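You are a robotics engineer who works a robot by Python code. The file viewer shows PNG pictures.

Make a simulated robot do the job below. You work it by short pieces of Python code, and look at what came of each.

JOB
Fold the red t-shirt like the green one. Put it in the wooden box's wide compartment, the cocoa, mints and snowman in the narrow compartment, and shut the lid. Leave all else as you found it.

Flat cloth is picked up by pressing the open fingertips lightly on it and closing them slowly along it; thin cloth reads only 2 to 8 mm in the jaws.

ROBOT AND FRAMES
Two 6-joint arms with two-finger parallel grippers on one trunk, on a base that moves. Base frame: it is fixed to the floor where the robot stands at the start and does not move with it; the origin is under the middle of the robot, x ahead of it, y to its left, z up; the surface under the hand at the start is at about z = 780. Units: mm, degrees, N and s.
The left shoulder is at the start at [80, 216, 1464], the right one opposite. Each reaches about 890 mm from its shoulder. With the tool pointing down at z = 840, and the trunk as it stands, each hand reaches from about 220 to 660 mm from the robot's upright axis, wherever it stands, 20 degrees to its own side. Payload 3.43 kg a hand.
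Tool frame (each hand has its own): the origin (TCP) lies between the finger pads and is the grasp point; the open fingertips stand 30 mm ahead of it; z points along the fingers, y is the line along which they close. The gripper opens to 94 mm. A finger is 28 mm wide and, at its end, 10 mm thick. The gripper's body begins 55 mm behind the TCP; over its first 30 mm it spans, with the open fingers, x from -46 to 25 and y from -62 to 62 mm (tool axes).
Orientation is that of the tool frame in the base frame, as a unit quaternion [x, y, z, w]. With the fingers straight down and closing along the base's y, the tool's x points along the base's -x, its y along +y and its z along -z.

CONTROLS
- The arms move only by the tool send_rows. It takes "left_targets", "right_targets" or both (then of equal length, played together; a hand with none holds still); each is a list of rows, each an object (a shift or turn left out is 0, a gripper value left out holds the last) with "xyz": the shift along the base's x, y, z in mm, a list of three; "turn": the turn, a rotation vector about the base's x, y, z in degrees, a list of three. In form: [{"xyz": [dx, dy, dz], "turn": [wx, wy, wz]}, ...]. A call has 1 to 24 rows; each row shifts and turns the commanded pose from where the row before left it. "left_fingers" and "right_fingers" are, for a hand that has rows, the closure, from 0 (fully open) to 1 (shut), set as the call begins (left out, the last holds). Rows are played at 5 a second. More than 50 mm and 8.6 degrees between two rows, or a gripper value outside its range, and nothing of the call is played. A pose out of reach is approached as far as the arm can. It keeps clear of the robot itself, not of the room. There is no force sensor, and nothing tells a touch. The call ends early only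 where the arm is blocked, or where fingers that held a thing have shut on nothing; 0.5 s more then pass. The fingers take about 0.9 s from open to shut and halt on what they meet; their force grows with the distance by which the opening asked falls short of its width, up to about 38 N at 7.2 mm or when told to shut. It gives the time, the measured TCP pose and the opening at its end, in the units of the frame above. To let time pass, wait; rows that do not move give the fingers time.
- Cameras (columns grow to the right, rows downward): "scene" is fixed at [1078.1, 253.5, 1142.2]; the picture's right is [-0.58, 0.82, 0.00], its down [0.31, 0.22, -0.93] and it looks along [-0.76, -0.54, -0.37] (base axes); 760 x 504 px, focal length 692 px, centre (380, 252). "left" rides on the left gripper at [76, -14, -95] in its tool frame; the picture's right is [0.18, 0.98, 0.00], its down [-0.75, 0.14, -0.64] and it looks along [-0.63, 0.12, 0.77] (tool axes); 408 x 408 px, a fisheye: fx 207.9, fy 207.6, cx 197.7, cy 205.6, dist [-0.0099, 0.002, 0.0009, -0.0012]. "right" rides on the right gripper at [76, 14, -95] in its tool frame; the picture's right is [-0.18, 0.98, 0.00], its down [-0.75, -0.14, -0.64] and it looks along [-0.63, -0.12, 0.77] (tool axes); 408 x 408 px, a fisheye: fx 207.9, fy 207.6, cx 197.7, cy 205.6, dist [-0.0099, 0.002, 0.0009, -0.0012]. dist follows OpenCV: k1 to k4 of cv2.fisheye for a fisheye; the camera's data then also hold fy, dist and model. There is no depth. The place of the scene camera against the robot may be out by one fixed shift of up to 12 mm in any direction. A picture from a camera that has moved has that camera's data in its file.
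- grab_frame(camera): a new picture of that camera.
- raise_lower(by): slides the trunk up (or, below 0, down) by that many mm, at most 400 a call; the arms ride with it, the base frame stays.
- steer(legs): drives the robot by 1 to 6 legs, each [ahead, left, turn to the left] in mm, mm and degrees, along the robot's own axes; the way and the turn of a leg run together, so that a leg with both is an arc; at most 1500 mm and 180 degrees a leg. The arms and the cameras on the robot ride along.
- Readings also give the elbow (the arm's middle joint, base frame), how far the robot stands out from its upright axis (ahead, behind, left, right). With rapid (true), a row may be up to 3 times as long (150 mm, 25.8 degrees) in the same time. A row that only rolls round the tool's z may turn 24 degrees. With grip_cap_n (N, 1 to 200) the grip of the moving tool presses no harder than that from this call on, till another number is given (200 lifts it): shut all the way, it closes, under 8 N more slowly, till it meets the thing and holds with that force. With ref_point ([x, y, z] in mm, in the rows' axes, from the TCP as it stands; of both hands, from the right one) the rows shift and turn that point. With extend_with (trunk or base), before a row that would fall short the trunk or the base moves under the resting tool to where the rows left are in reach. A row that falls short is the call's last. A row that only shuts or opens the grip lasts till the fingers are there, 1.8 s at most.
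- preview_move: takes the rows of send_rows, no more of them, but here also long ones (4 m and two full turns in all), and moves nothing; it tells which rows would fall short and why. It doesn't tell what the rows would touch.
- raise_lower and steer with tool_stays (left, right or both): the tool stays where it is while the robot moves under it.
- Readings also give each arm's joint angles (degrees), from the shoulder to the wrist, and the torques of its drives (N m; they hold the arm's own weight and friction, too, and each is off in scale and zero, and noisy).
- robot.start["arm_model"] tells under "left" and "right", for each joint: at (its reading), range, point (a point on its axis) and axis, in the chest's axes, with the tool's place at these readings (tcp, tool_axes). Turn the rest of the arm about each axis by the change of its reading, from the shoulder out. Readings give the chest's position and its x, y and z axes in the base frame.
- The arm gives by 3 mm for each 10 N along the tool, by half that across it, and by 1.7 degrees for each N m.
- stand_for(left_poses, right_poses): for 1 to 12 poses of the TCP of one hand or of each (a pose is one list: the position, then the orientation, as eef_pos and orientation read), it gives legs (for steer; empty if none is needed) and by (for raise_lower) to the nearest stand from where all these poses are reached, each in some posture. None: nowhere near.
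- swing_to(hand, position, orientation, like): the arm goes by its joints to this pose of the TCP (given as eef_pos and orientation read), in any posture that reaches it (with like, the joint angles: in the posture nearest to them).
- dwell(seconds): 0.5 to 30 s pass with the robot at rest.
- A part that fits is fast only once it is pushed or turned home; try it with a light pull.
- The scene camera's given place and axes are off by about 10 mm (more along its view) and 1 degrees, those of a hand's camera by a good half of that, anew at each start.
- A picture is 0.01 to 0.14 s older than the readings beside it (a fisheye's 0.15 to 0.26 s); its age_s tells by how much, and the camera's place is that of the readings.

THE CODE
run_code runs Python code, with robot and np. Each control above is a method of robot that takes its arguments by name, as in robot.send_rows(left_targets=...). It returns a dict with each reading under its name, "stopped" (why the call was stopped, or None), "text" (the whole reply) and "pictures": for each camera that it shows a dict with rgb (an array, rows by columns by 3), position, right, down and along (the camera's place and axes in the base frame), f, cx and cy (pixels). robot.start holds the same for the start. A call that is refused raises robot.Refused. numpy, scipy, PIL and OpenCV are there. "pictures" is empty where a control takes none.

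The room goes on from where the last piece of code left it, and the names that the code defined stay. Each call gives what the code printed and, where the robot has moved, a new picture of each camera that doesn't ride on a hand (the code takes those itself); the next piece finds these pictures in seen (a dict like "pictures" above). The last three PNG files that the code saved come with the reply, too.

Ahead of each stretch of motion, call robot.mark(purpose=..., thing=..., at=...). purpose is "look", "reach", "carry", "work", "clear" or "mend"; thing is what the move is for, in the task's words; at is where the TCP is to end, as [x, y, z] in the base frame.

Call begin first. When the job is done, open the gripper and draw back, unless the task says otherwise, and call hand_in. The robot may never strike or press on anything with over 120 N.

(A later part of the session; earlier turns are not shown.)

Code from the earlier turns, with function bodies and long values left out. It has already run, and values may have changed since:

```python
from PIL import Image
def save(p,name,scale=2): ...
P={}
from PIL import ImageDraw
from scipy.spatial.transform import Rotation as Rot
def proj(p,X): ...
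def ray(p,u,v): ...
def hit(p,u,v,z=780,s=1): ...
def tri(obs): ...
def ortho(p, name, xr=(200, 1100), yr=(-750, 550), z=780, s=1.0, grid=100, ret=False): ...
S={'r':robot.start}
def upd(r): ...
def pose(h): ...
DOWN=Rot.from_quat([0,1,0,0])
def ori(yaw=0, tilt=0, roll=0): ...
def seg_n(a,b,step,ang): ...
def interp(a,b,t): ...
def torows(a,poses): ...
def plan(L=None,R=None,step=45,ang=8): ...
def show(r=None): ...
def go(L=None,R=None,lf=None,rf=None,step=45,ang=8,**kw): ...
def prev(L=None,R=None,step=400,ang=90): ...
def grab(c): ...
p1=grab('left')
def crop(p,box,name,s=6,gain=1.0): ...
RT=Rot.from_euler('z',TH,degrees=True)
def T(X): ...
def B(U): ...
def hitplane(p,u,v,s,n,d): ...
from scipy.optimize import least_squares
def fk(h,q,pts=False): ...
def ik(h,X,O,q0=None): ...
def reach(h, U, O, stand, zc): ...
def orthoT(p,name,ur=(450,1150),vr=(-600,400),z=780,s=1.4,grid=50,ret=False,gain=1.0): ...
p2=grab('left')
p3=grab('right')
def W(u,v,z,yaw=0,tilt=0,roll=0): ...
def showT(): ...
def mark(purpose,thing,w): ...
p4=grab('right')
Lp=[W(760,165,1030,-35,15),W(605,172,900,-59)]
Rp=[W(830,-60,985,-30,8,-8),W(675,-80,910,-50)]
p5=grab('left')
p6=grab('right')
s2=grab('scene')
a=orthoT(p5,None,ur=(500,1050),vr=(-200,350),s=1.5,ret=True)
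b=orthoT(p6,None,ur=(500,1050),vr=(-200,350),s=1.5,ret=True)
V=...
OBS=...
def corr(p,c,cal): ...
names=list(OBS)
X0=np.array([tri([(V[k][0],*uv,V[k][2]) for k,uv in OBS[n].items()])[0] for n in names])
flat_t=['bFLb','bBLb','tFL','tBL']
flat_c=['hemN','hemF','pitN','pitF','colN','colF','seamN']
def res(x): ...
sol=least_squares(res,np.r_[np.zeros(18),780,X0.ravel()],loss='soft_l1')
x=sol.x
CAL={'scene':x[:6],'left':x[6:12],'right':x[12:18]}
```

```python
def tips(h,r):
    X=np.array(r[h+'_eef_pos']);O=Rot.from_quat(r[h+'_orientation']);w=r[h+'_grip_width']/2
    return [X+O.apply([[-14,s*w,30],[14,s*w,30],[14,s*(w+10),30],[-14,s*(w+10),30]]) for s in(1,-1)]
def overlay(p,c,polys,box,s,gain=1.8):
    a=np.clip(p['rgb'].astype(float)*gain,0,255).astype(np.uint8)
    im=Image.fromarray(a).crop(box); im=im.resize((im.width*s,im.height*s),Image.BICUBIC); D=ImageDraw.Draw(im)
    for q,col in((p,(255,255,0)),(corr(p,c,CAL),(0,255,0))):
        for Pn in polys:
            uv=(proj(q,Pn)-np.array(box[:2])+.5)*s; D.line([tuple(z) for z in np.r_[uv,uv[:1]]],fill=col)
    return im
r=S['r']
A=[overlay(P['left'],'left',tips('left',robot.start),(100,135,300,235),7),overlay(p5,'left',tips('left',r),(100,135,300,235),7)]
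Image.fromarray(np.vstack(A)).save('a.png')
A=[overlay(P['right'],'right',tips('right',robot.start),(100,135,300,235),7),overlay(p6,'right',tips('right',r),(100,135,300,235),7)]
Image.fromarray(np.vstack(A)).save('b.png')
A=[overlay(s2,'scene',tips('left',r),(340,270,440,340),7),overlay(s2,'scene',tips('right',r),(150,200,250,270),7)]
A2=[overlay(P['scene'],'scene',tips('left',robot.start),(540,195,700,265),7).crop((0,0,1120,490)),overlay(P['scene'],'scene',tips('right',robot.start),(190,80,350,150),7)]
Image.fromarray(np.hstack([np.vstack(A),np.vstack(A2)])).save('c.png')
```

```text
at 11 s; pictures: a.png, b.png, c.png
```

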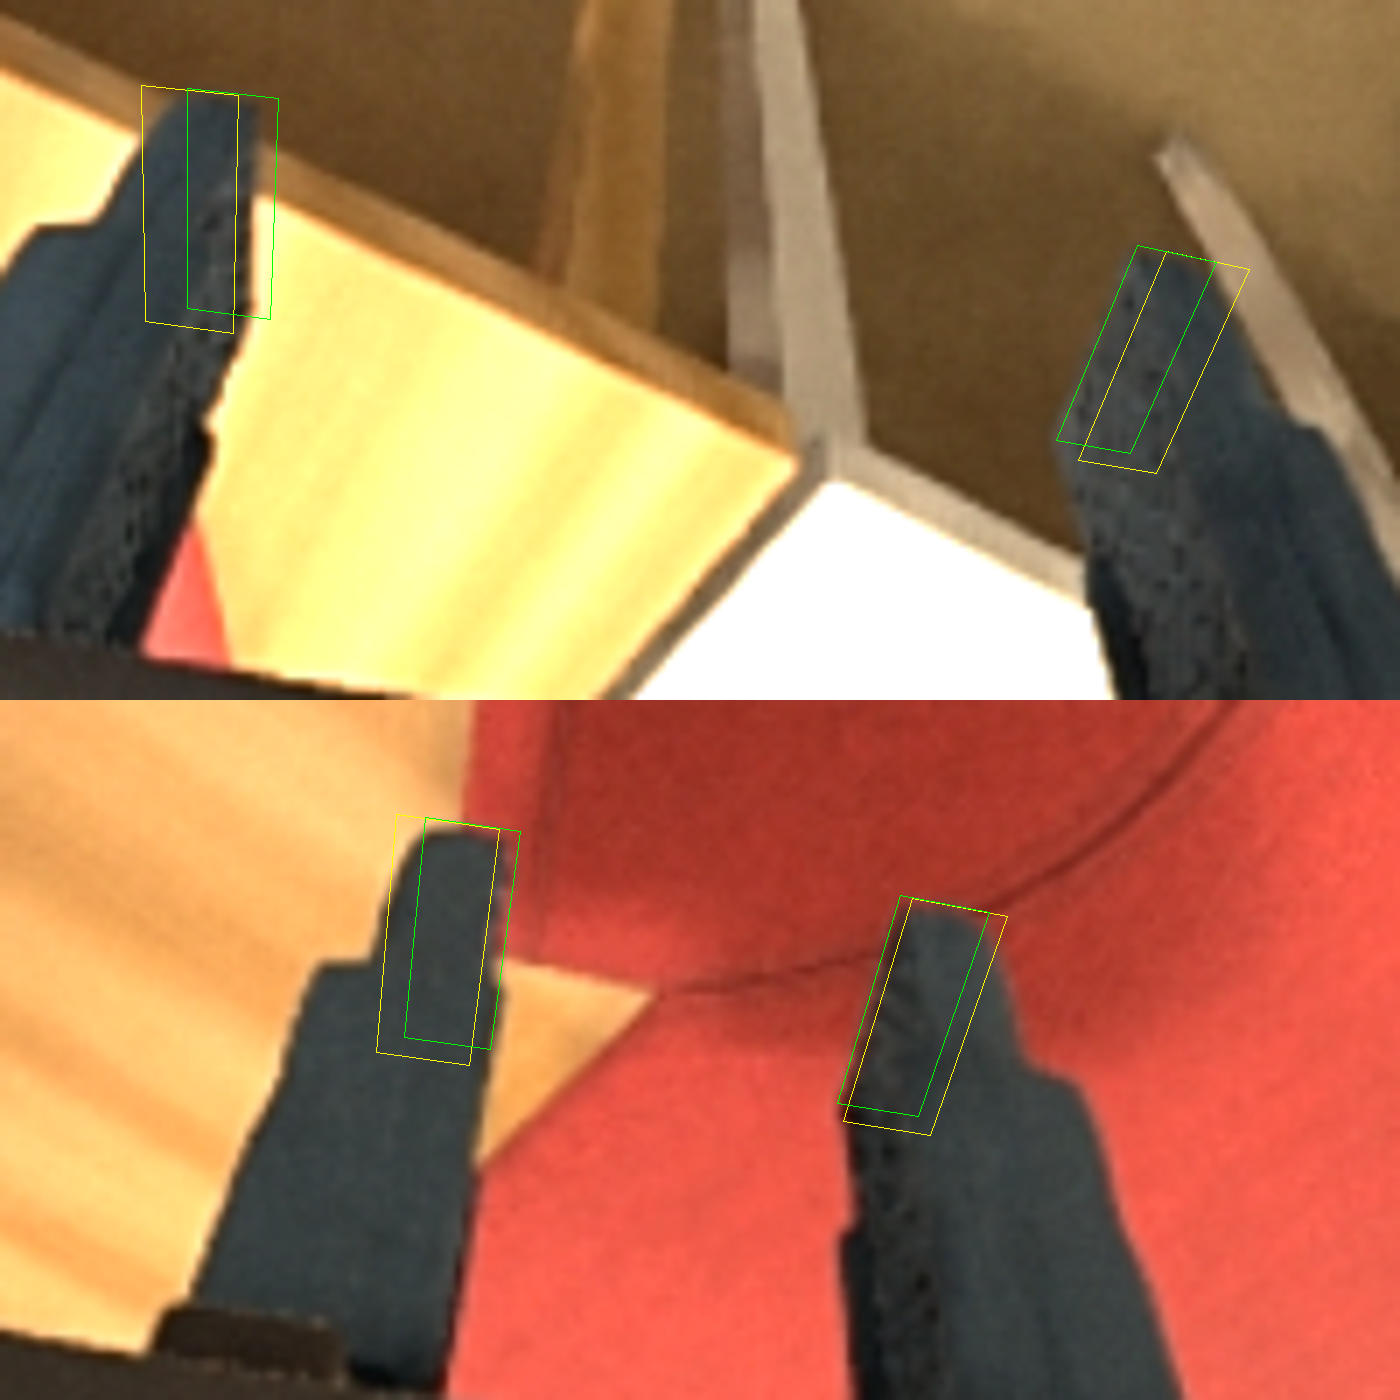

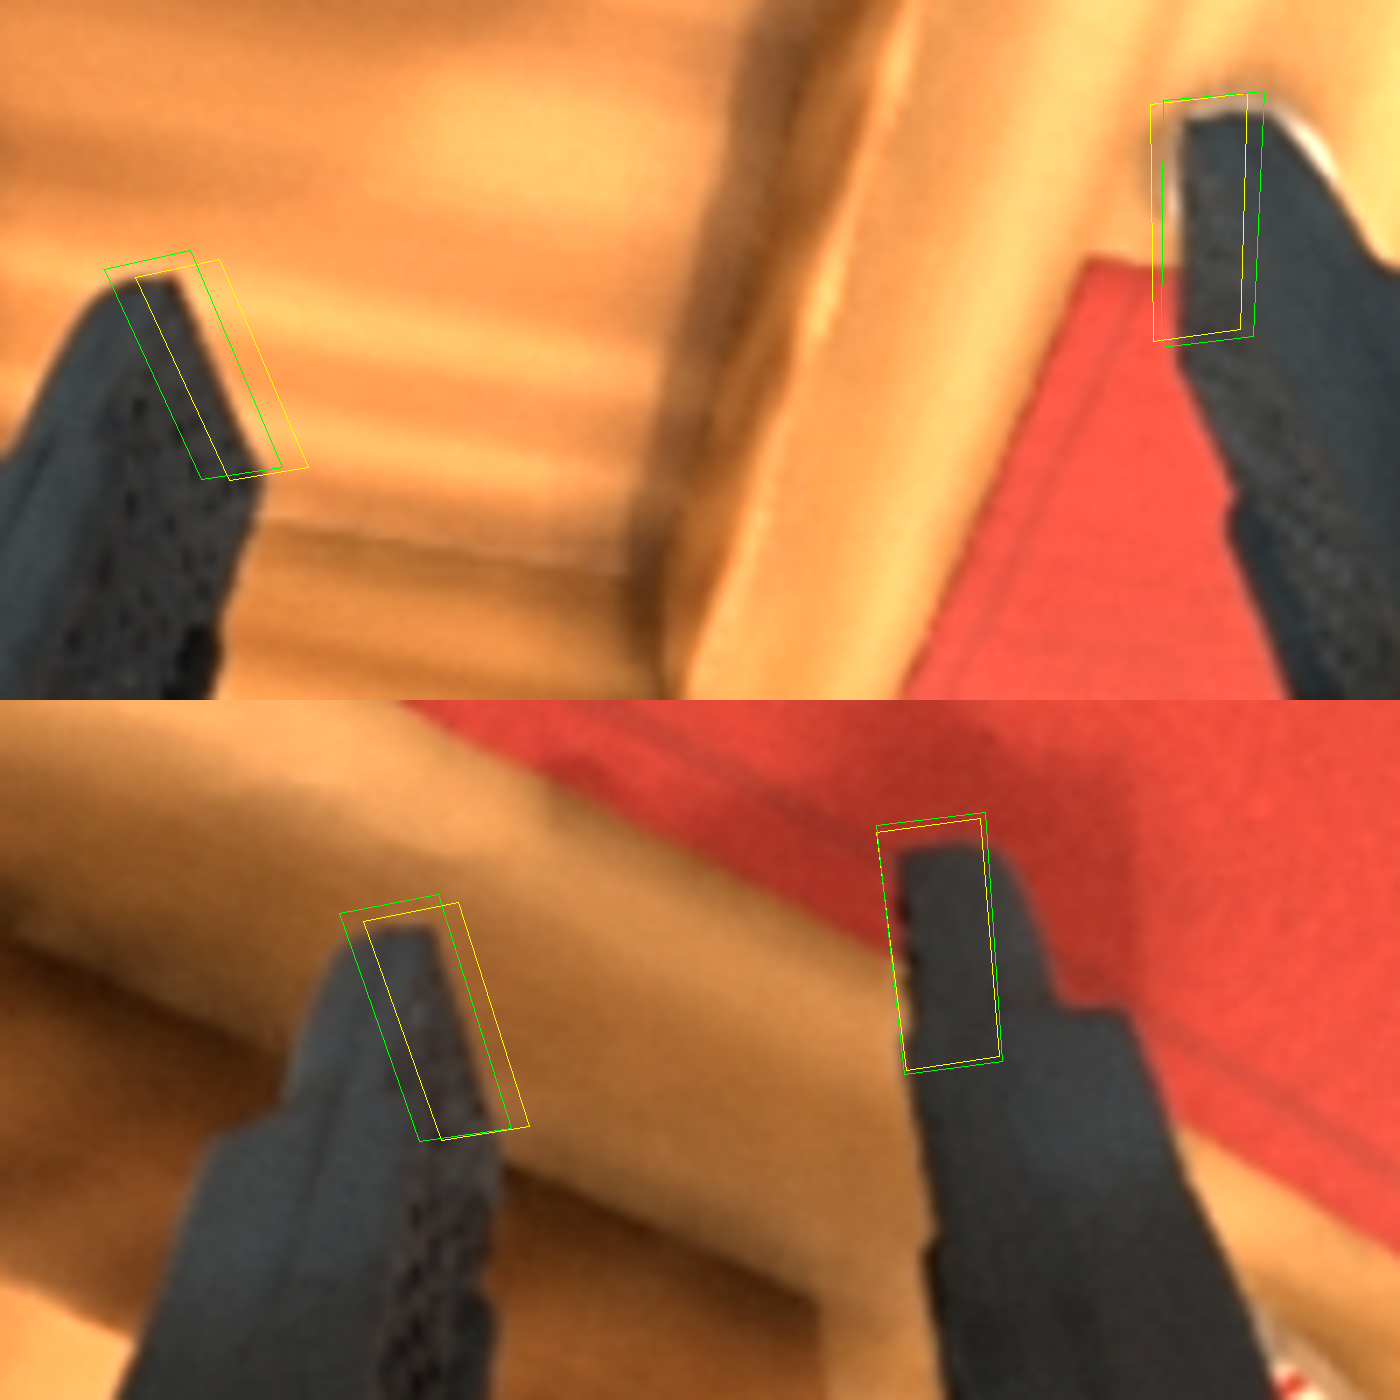

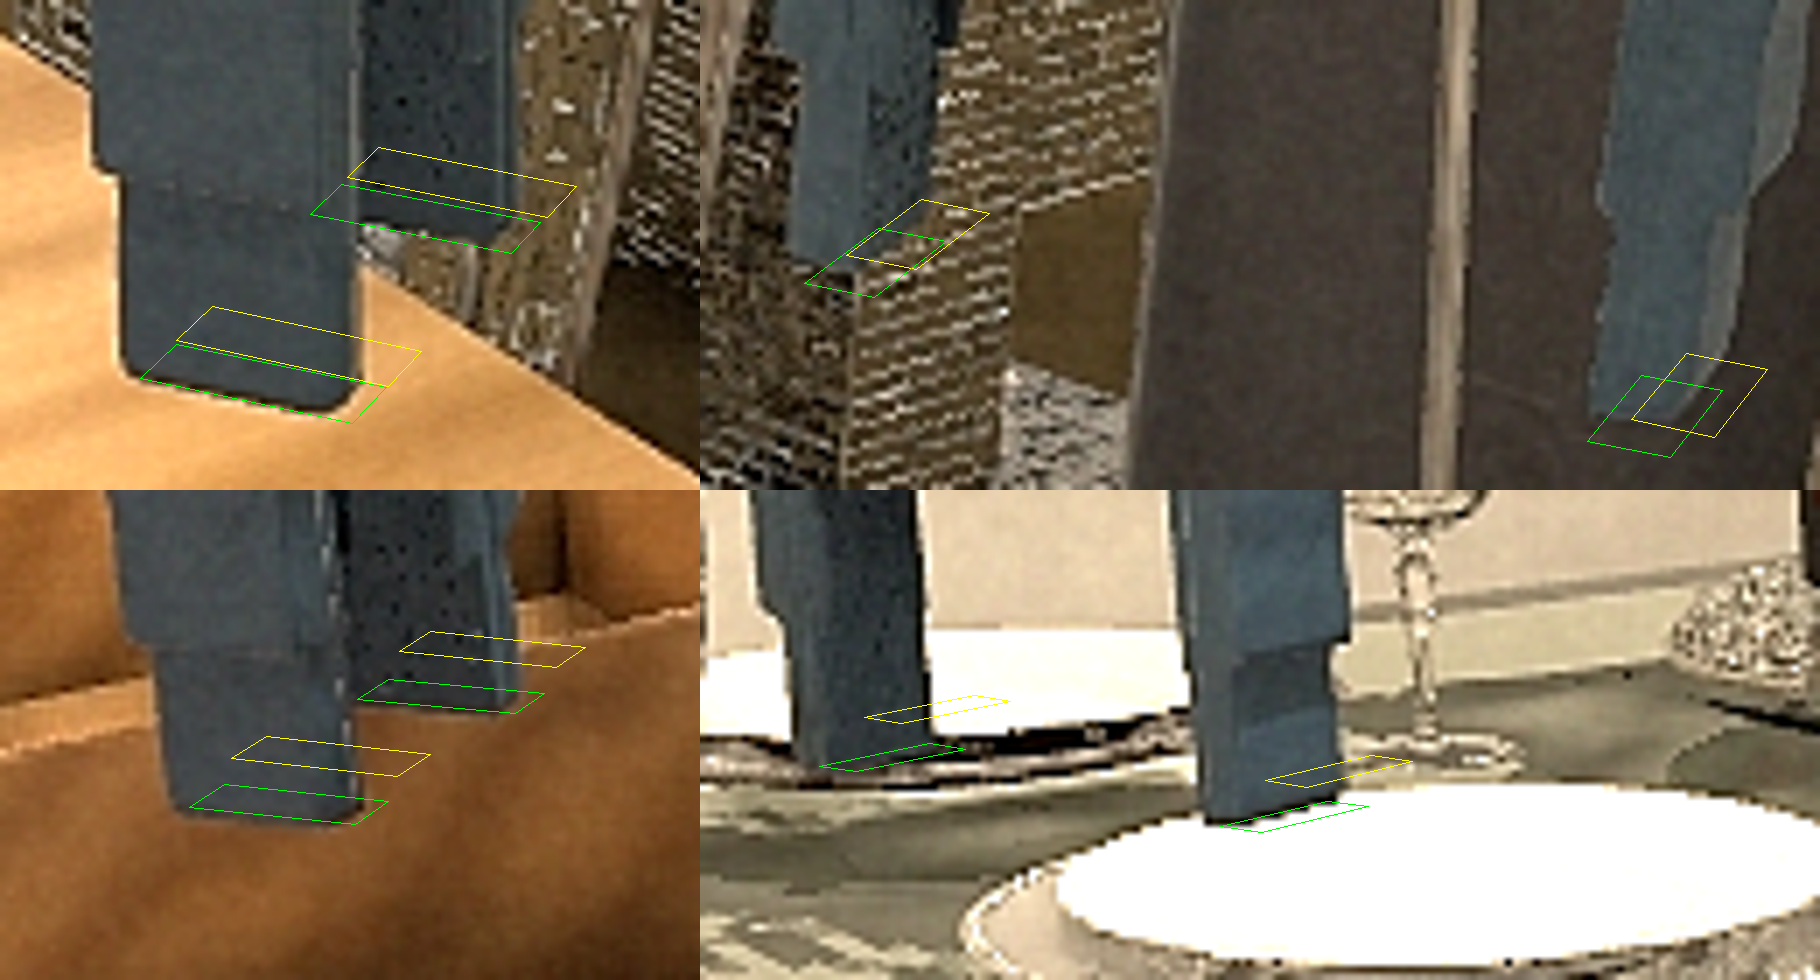

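```python
rh=S['r']
def tp(h,r,loc): return np.array(r[h+'_eef_pos'])+Rot.from_quat(r[h+'_orientation']).apply(loc)
FIX=[]
for k,h,r_,pts in [('L0','left',robot.start,[(260,95),(1143,250)]),('p5','left',rh,[(503,135),(917,205)]),('R0','right',robot.start,[(177,277),(1180,120)]),('p6','right',rh,[(433,227),(898,155)])]:
    w=r_[h+'_grip_width']/2+0.4
    for sg,uv in zip((-1,1),pts): FIX.append((k,tp(h,r_,[13,sg*w,29.5]),np.array(uv)/7-.5+np.array([100,135])))
for h,r_,off in [('left',rh,(-22,-5)),('right',rh,(-22,0)),('left',robot.start,(-20,-18)),('right',robot.start,(-28,-3))]:
    X=tp(h,r_,[0,0,30]); FIX.append(('S',X,proj(corr(P['scene'],'scene',CAL),X)+np.array(off)/7))
def res2(x):
    cal={'scene':x[:6],'left':x[6:12],'right':x[12:18]}
    return np.r_[res(x),np.concatenate([(proj(corr(V[k][0],V[k][1],cal),X)-uv)/0.7 for k,X,uv in FIX])]
sol=least_squares(res2,x,loss='soft_l1'); x=sol.x; CAL={'scene':x[:6],'left':x[6:12],'right':x[12:18]}
print({k:np.round(v,2).tolist() for k,v in CAL.items()},'zt',x[18],'rms',np.sqrt(np.mean(sol.fun**2)), sol.fun[-24:])
PT={n:T(x[19:].reshape(-1,3)[i]) for i,n in enumerate(names)}
for n in PT: print(n,PT[n])
_g=grab
def grabc(c): return corr(_g(c),c,CAL)
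c4,c5,c6,c1=corr(p4,'right',CAL),corr(p5,'left',CAL),corr(p6,'right',CAL),corr(p1,'left',CAL)
orthoT(c6,'a.png',ur=(560,760),vr=(-200,0),z=782,s=4,grid=20)
orthoT(c5,'b.png',ur=(520,860),vr=(60,320),z=783,s=3,grid=20)
orthoT(c4,'c.png',ur=(790,1070),vr=(-490,-100),z=795,s=3,gain=1.8,grid=20)
```

```text
{'scene': [4.8, -1.79, 0.34, 0.2, 0.25, 0.82], 'left': [0.07, 3.19, -9.3, 0.15, -0.03, -0.23], 'right': [0.43, -3.22, 7.39, -0.32, 0.17, -0.58]} zt 778.4286515208074 rms 0.870228079914435 [ 0.6  1.5 -0.4  0.5  1.   0.  -3.2 -0.6  2.1  0.4 -0.5  1.3  1.  -0.8
 -1.9 -0.5  1.  -0.1  1.8 -0.3  0.7 -0.   2.5 -0.9]
hemN [ 637.4 -106.9  781.7]
hemF [ 937.  -110.7  780.3]
slN [553.8 191.1 784.4]
pitN [638.6 125.7 781.4]
colN [742.7 290.7 780.9]
colF [841.5 289.3 780.9]
slF [1027.9  185.2  781.6]
pitF [942.9 119.7 781.1]
bFLt [ 507.6 -182.6  851.5]
bFLb [ 507.9 -180.7  778.4]
bBLb [ 768.3 -188.8  778.4]
bBLt [ 766.5 -185.9  853.5]
bFRt [ 497.8 -520.5  848.4]
bBRt [ 756.2 -519.9  856.6]
snow [603.2 -79.5 838.3]
tFL [491.5 333.9 778.2]
tBL [1085.5  329.   778.4]
seamN [662.8 254.7 781.9]
at 11 s; pictures: a.png, b.png, c.png
```

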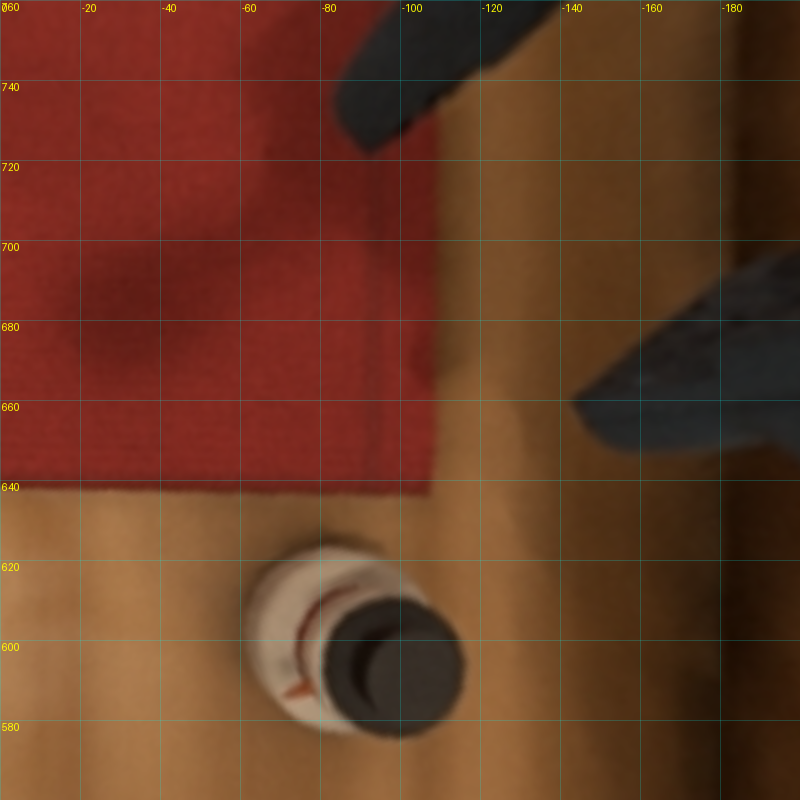

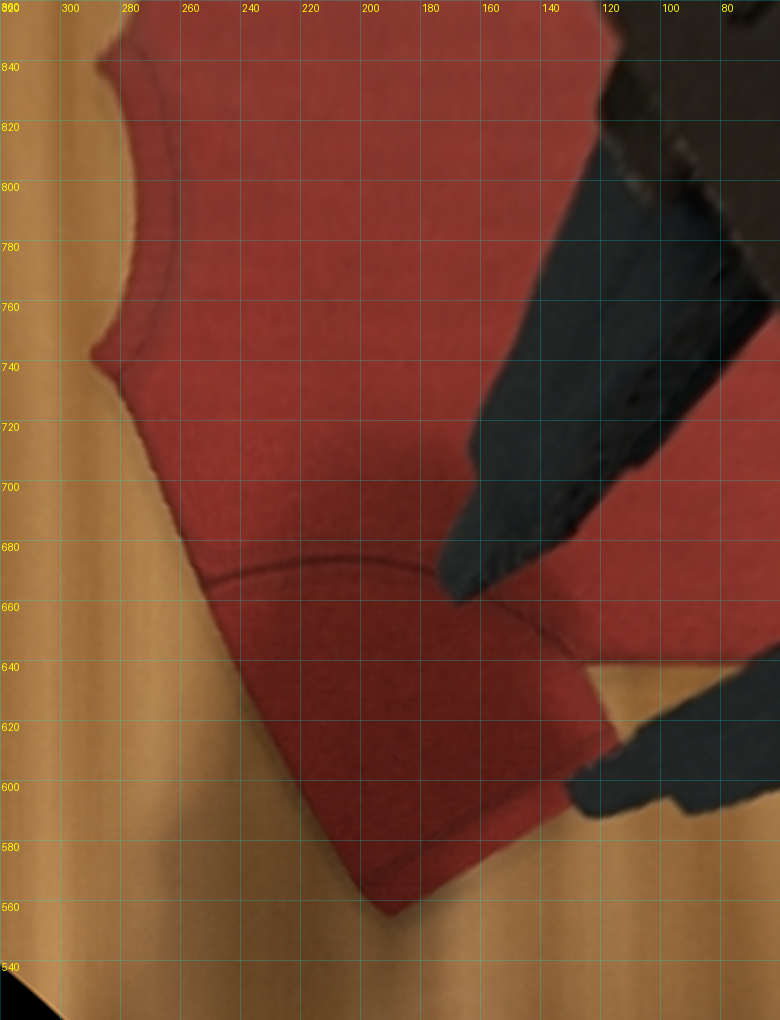

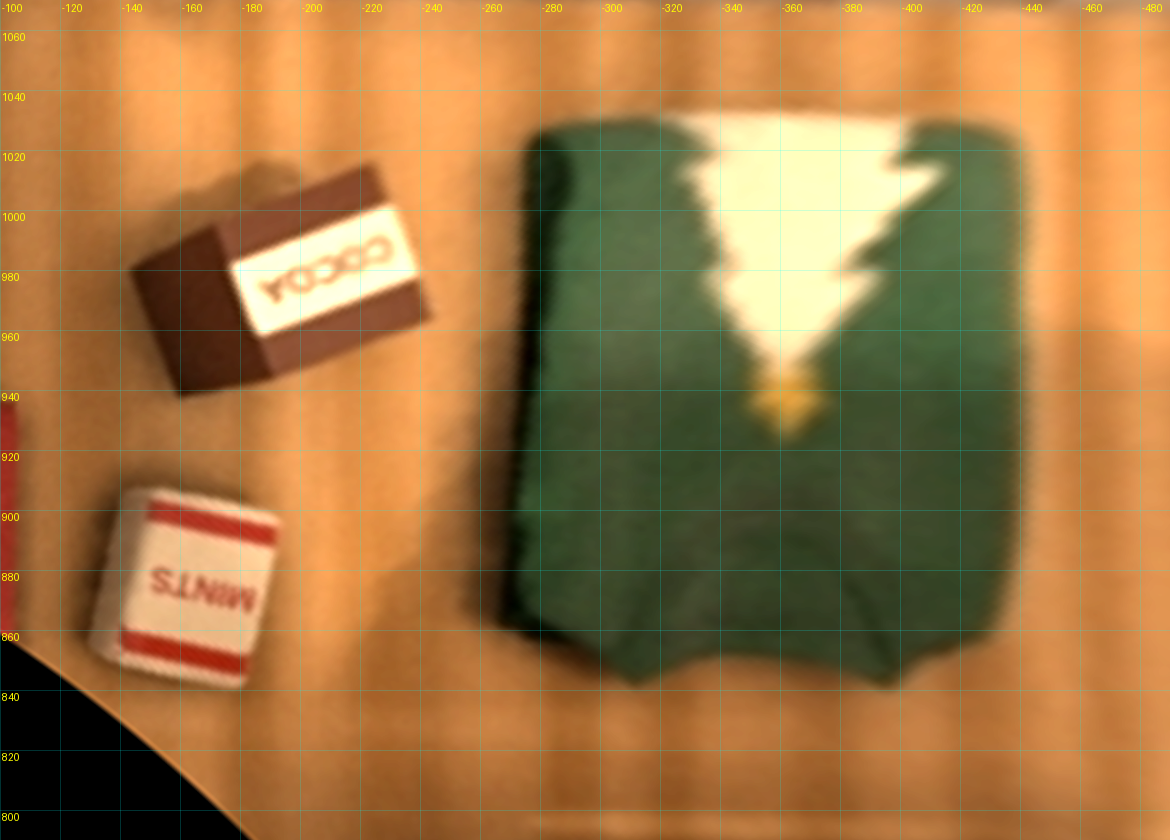

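```python
cs=corr(P['scene'],'scene',CAL)
g=[]
for a,b in [((5.8,258.7),(65.6,87.2)),((15.8,278.3),(83.6,65.6)),((7.5,294),(103,60.5))]:
    X,e=tri([(cs,a[0]-.5,a[1]-.5,1),(c4,b[0]-.5,b[1]-.5,1)]);print(T(X),e);g.append(X)
print(np.linalg.norm(g[0]-g[1]), np.linalg.norm(PT['colN']-PT['colF']))
for nm,a,b in [('cocoa',(101,180),(498,207)),('cocoa',(80,162),(440,159)),('cocoa top',(82,208),(428,290)),('cocoa top',(45,193),(365,243)),('green corner',(40,200),(382,324))]:
    X,e=tri([(c1,*a,2.5),(c4,*b,2.5)]);print(nm,T(X),e)
im=orthoT(c4,None,ur=(820,1050),vr=(-460,-250),z=797,s=5,ret=True).astype(float)
g_=im[...,1]; g_=np.clip((g_-15)/(90-15),0,1)**0.8*255
Image.fromarray(g_.astype(np.uint8)).save('a.png')
```

```text
[ 840.1 -408.7  786.1] [0.2, 0.2]
[ 840.8 -317.1  789.4] [0.1, 0.1]
[ 859.2 -273.5  788. ] [2.2, 2.2]
91.6263643796048 98.7799352515921
cocoa [ 984.7 -150.3  780.5] [0.7, 0.7]
cocoa [ 939.1 -165.7  783.5] [0.5, 0.5]
cocoa top [1009.3 -190.5  815.8] [13.6, 13.6]
cocoa top [ 959.  -218.9  820. ] [2.1, 2.1]
green corner [1035.3 -293.5  778.5] [1.2, 1.2]
at 11 s; pictures: a.png
```

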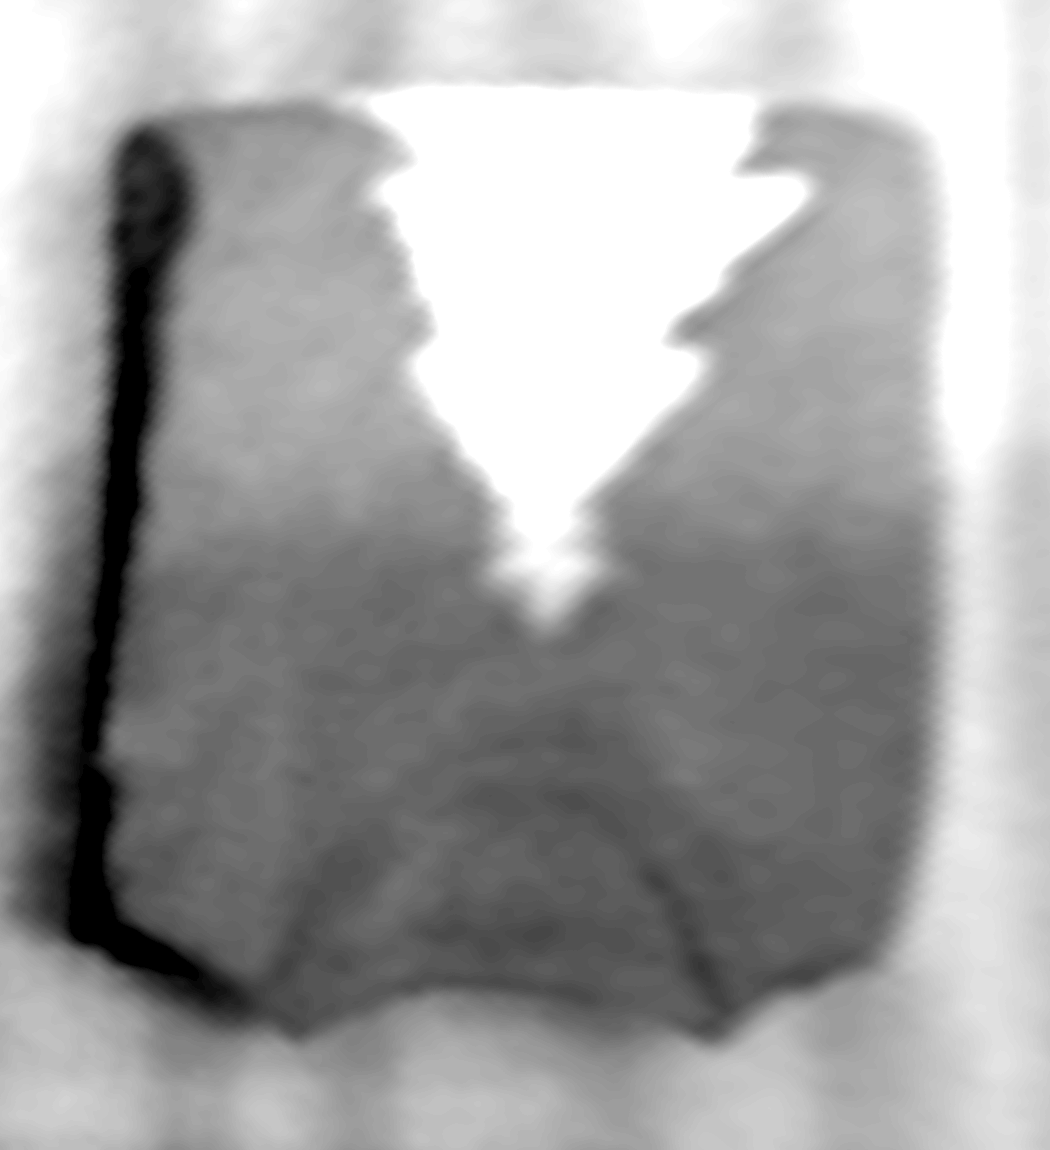

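```python
def chest(zc=None):
    r=S['r']; c=np.array(r['chest position'],float); A=np.array(r['chest axes']).T
    if zc is not None: c[2]=zc
    return c,A
def chk(h,ws,zc=None,verbose=True):
    c,A=chest(zc); q=S['r'][h+'_joint angles']; out=[]
    for X,O in ws:
        q,e=ik(h,A.T@(X-c),Rot.from_matrix(A.T)*O,q); pts=fk(h,q,True)[2]
        out.append(e)
        if verbose: print(h,T(X),'q',q,'err',round(e,1),'elb',T(A@pts[3]+c),'wr',T(A@pts[5]+c))
    return np.round(out,0)
def TIP(u,v,z,yaw,lv=0,lu=0):
    # pose from the fingertip point; lv: lean about table v (+: wrist ahead); lu: lean about table u (+: wrist to the right)
    O=RT*Rot.from_euler('y',lv,degrees=True)*Rot.from_euler('x',lu,degrees=True)*Rot.from_euler('z',yaw,degrees=True)*DOWN
    return (B([u,v,z])-O.apply([0,0,30]),O)
def arc(u0,u1,v0,v1,z0,z1,h,y0,y1,l1,n=12):
    ws=[]
    for i in range(1,n+1):
        t=i/n; a=np.pi*t; s=(1-np.cos(a))/2
        ws.append(TIP(u0+(u1-u0)*s,v0+(v1-v0)*s,z0+(z1-z0)*s+h*np.sin(a),y0+(y1-y0)*t,l1*t))
    return ws
aL=arc(611.6,800,191,191,781,792,80,-59,-115,28); aR=arc(670.6,735,-73.7,-73.7,781,792,27,-45,-125,28)
for zc in (1420,1390,1360,1330): print(zc,chk('left',aL,zc,False),chk('right',aR,zc,False))
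chk('left',aL[-1:],1375);chk('right',aR[-1:],1375)
```

```text
1420 [0. 0. 0. 0. 0. 3. 3. 0. 0. 0. 0. 3.] [0. 0. 0. 0. 0. 0. 0. 0. 0. 0. 0. 0.]
1390 [ 0.  0.  0.  4. 15. 21. 23. 18.  8.  0.  0.  0.] [0. 0. 0. 0. 0. 0. 0. 0. 0. 0. 0. 0.]
1360 [ 0.  0.  7. 21. 33. 39. 42. 38. 30. 15.  0.  0.] [ 0.  0.  0.  0.  0.  7. 12. 15. 16. 16. 15. 12.]
1330 [ 0.  7. 24. 38. 49. 57. 60. 58. 50. 38. 21.  3.] [ 0.  0.  2. 11. 19. 25. 30. 34. 36. 37. 37. 35.]
left [814.1 191.  818.5] q [  -8.2   36.1    0.    41.6    3.6 -105.4 -107.5] err 0.0 elb [ 610.7  230.1 1103.8] wr [910.4 191.  999.4]
right [749.1 -73.7 818.5] q [ -10.7   20.9    0.    66.8    6.  -115.   137.7] err 0.1 elb [ 536.  -137.  1049.6] wr [845.3 -73.8 999.4]
at 11 s; pictures: none, as the robot has not moved
```

```python
gL=TIP(596.3,181.8,780,-58); gR=TIP(658,-86.4,780,-45)
mark('reach','red t-shirt',gL)
upd(robot.raise_lower(by=-55)); showT()
go(L=[TIP(596.3,181.8,792,-58)],R=[TIP(658,-86.4,792,-45)],step=15); showT()
tq0={h:np.array(S['r'][h+'_joint torques']) for h in('left','right')}
go(L=[gL],R=[gR],step=5); showT()
for h in tq0: print(h,tq0[h],np.array(S['r'][h+'_joint torques']))
a=grabc('left');b=grabc('right')
Image.fromarray(np.hstack([a['rgb'],b['rgb']])).resize((1632,816),Image.LANCZOS).save('h.png')
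```

```text
t 12.3 stopped None trunk [-741.0, 99.0]
left [604.5 172.  846.1] ytr [-58.9   0.2   0.1] w 40.5 q [-21.6 -16.7   0.  113.2   0.  -96.3 -38.2] elb [ 305.2  286.  1052. ]
right [674.8 -80.9 855.9] ytr [-50.3  -0.1   0.1] w 40.8 q [-15.7  -6.9   0.  106.4   0.1 -99.4  66.8] elb [ 368.5 -171.8 1046. ]
t 13.4 stopped None trunk [-741.0, 99.0]
left [595.8 181.9 821.7] ytr [-58.1  -0.3  -0.2] w 40.5 q [-20.2 -18.    0.  109.9  -0.1 -92.2 -38.7] elb [ 296.3  286.9 1054. ]
right [657.7 -86.9 821.6] ytr [-44.8  -0.1  -0.1] w 40.8 q [-15.5  -9.7   0.  102.8   0.1 -93.2  61.2] elb [ 351.3 -177.2 1046. ]
t 14.2 stopped None trunk [-741.0, 99.0]
left [596.3 181.4 812.6] ytr [-58.1   0.2   0.1] w 40.5 q [-20.1 -18.    0.  108.1   0.1 -90.  -38.9] elb [ 296.3  286.9 1054. ]
right [658.4 -86.2 812.6] ytr [-44.8  -0.1   0.1] w 40.8 q [-15.6  -9.4   0.  100.8   0.1 -91.4  61.3] elb [ 353.2 -176.5 1046. ]
left [ 0.2  1.5 -0.2  6.4 -0.1 -0.   0.1] [ 0.7  1.2  0.3  4.7  0.3 -0.   0.1]
right [ 0.4  6.3  0.9  7.5  0.   0.1 -0.2] [-1.   5.   0.7  5.8  0.1  0.1 -0.1]
at 14 s; pictures: scene, h.png
```

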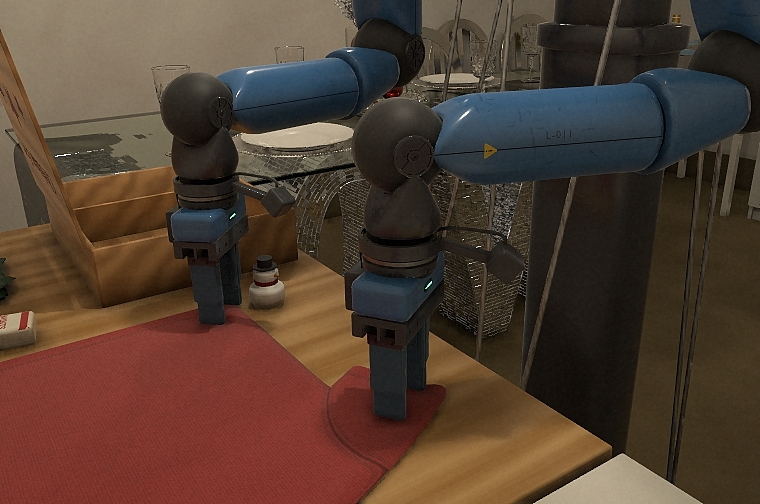

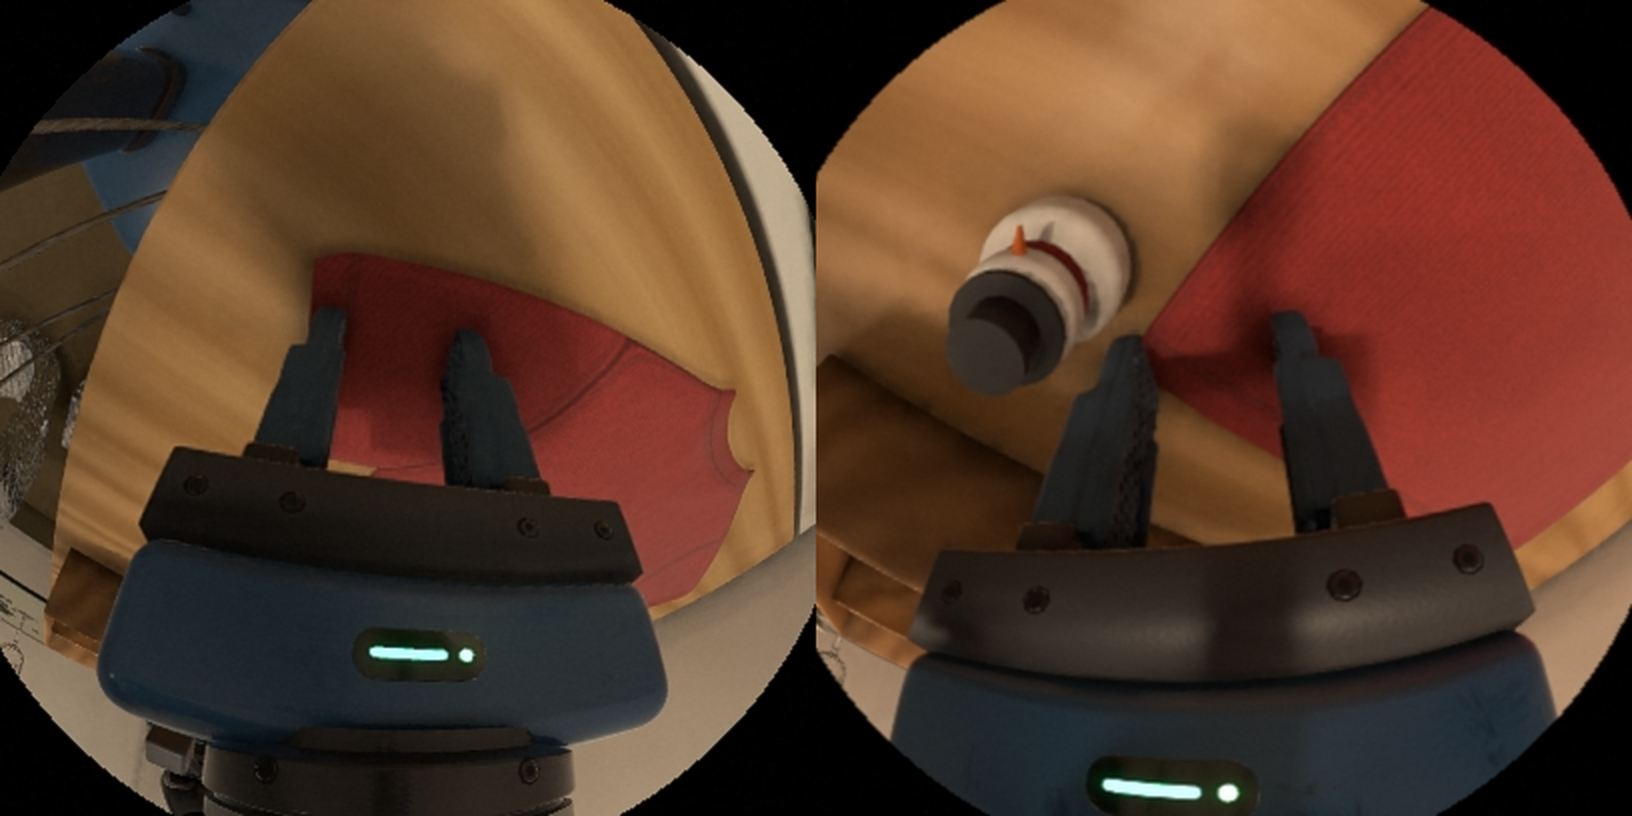

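```python
def rel(L=None,R=None,lf=None,rf=None,n=1,**kw):
    a={}
    if L is not None:
        a['left_targets']=[{'xyz':[float(x) for x in B(L)/n]}]*n
        if lf is not None:a['left_fingers']=lf
    if R is not None:
        a['right_targets']=[{'xyz':[float(x) for x in B(R)/n]}]*n
        if rf is not None:a['right_fingers']=rf
    r=upd(robot.send_rows(**a,**kw))
    if r['stopped']:print('STOPPED',r['text'])
    return r
def hands(name='h.png',gain=1.3):
    global hl,hr
    hl=grabc('left');hr=grabc('right')
    Image.fromarray(np.clip(np.hstack([hl['rgb'],hr['rgb']])*float(gain),0,255).astype(np.uint8)).resize((1632,816),Image.LANCZOS).save(name)
def tq(): print({h:S['r'][h+'_joint torques'] for h in('left','right')})
mark('reach','red t-shirt',TIP(611,191,781,-58))
nL=np.array([.848,.53,0]);nR=np.array([.707,.707,0])
for f in (0.70,0.83):
    rel(nL*5.5,nR*5.5,f,f); showT(); tq()
hands()
```

```text
t 15.3 stopped None trunk [-741.0, 99.0]
left [601.4 184.6 812.5] ytr [-58.2   0.2  -0.1] w 26.5 q [-18.8 -17.4   0.  107.7   0.3 -90.1 -40.2] elb [ 299.6  283.9 1053. ]
right [662.7 -82.1 812.6] ytr [-44.8   0.3   0.3] w 26.9 q [-16.2  -8.8   0.  100.4  -0.1 -91.1  62. ] elb [ 356.9 -175.1 1046. ]
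{'left': [0.16, 0.86, 0.13, 4.94, -0.22, -0.01, 0.03], 'right': [-0.39, 4.66, 0.86, 6.31, -0.04, 0.04, -0.19]}
t 15.9 stopped None trunk [-741.0, 99.0]
left [605.2 187.4 812.5] ytr [-58.2   0.5  -0.2] w 13.9 q [-17.7 -17.    0.  107.4   0.5 -90.2 -41.3] elb [ 301.5  281.4 1052. ]
right [665.5 -78.6 812.5] ytr [-44.9   0.1  -0.1] w 13.9 q [-16.8  -7.9   0.   99.5  -0.2 -91.6  62.5] elb [ 362.  -174.3 1046. ]
{'left': [1.02, 0.8, 0.3, 5.08, -0.56, 0.21, 0.0], 'right': [-0.06, 5.43, 0.74, 5.76, 0.15, 0.13, -0.2]}
at 16 s; pictures: scene, h.png
```

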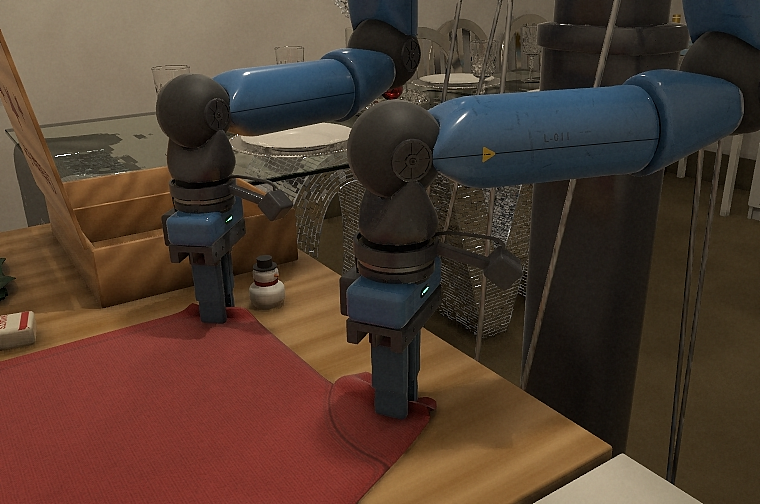

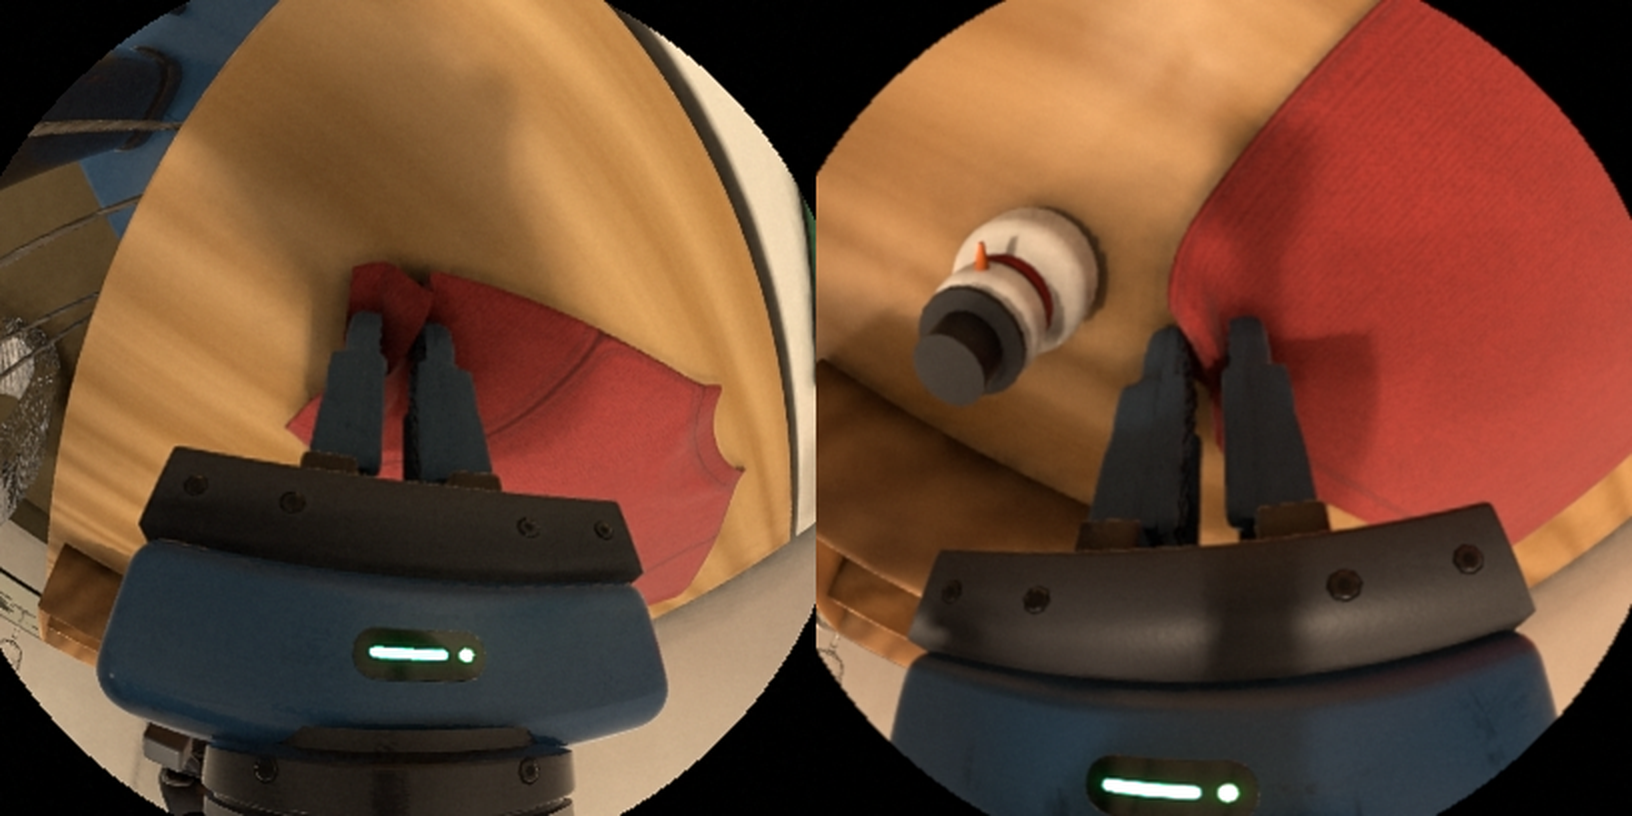

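```python
rel(nL*4,nR*4,1.0,1.0,n=2); showT(); tq()
hands(); s=grabc('scene'); crop(s,(150,260,470,480),'s.png',4,1.5)
```

```text
t 17.0 stopped None trunk [-741.0, 99.0]
left [607.9 189.3 812.6] ytr [-58.2   0.4   0.2] w 5.4 q [-17.4 -16.7   0.  107.2   0.1 -90.1 -41.6] elb [ 302.8  280.8 1052. ]
right [668.5 -75.5 812.6] ytr [-44.8   0.4   0.1] w 3.4 q [-17.2  -7.4   0.   99.   -0.2 -91.4  62.9] elb [ 365.7 -172.9 1046. ]
{'left': [1.03, 1.57, 0.56, 4.81, -0.53, 0.48, -0.02], 'right': [-0.55, 5.87, 0.76, 6.05, 0.13, 0.22, -0.14]}
at 17 s; pictures: scene, h.png, s.png
```

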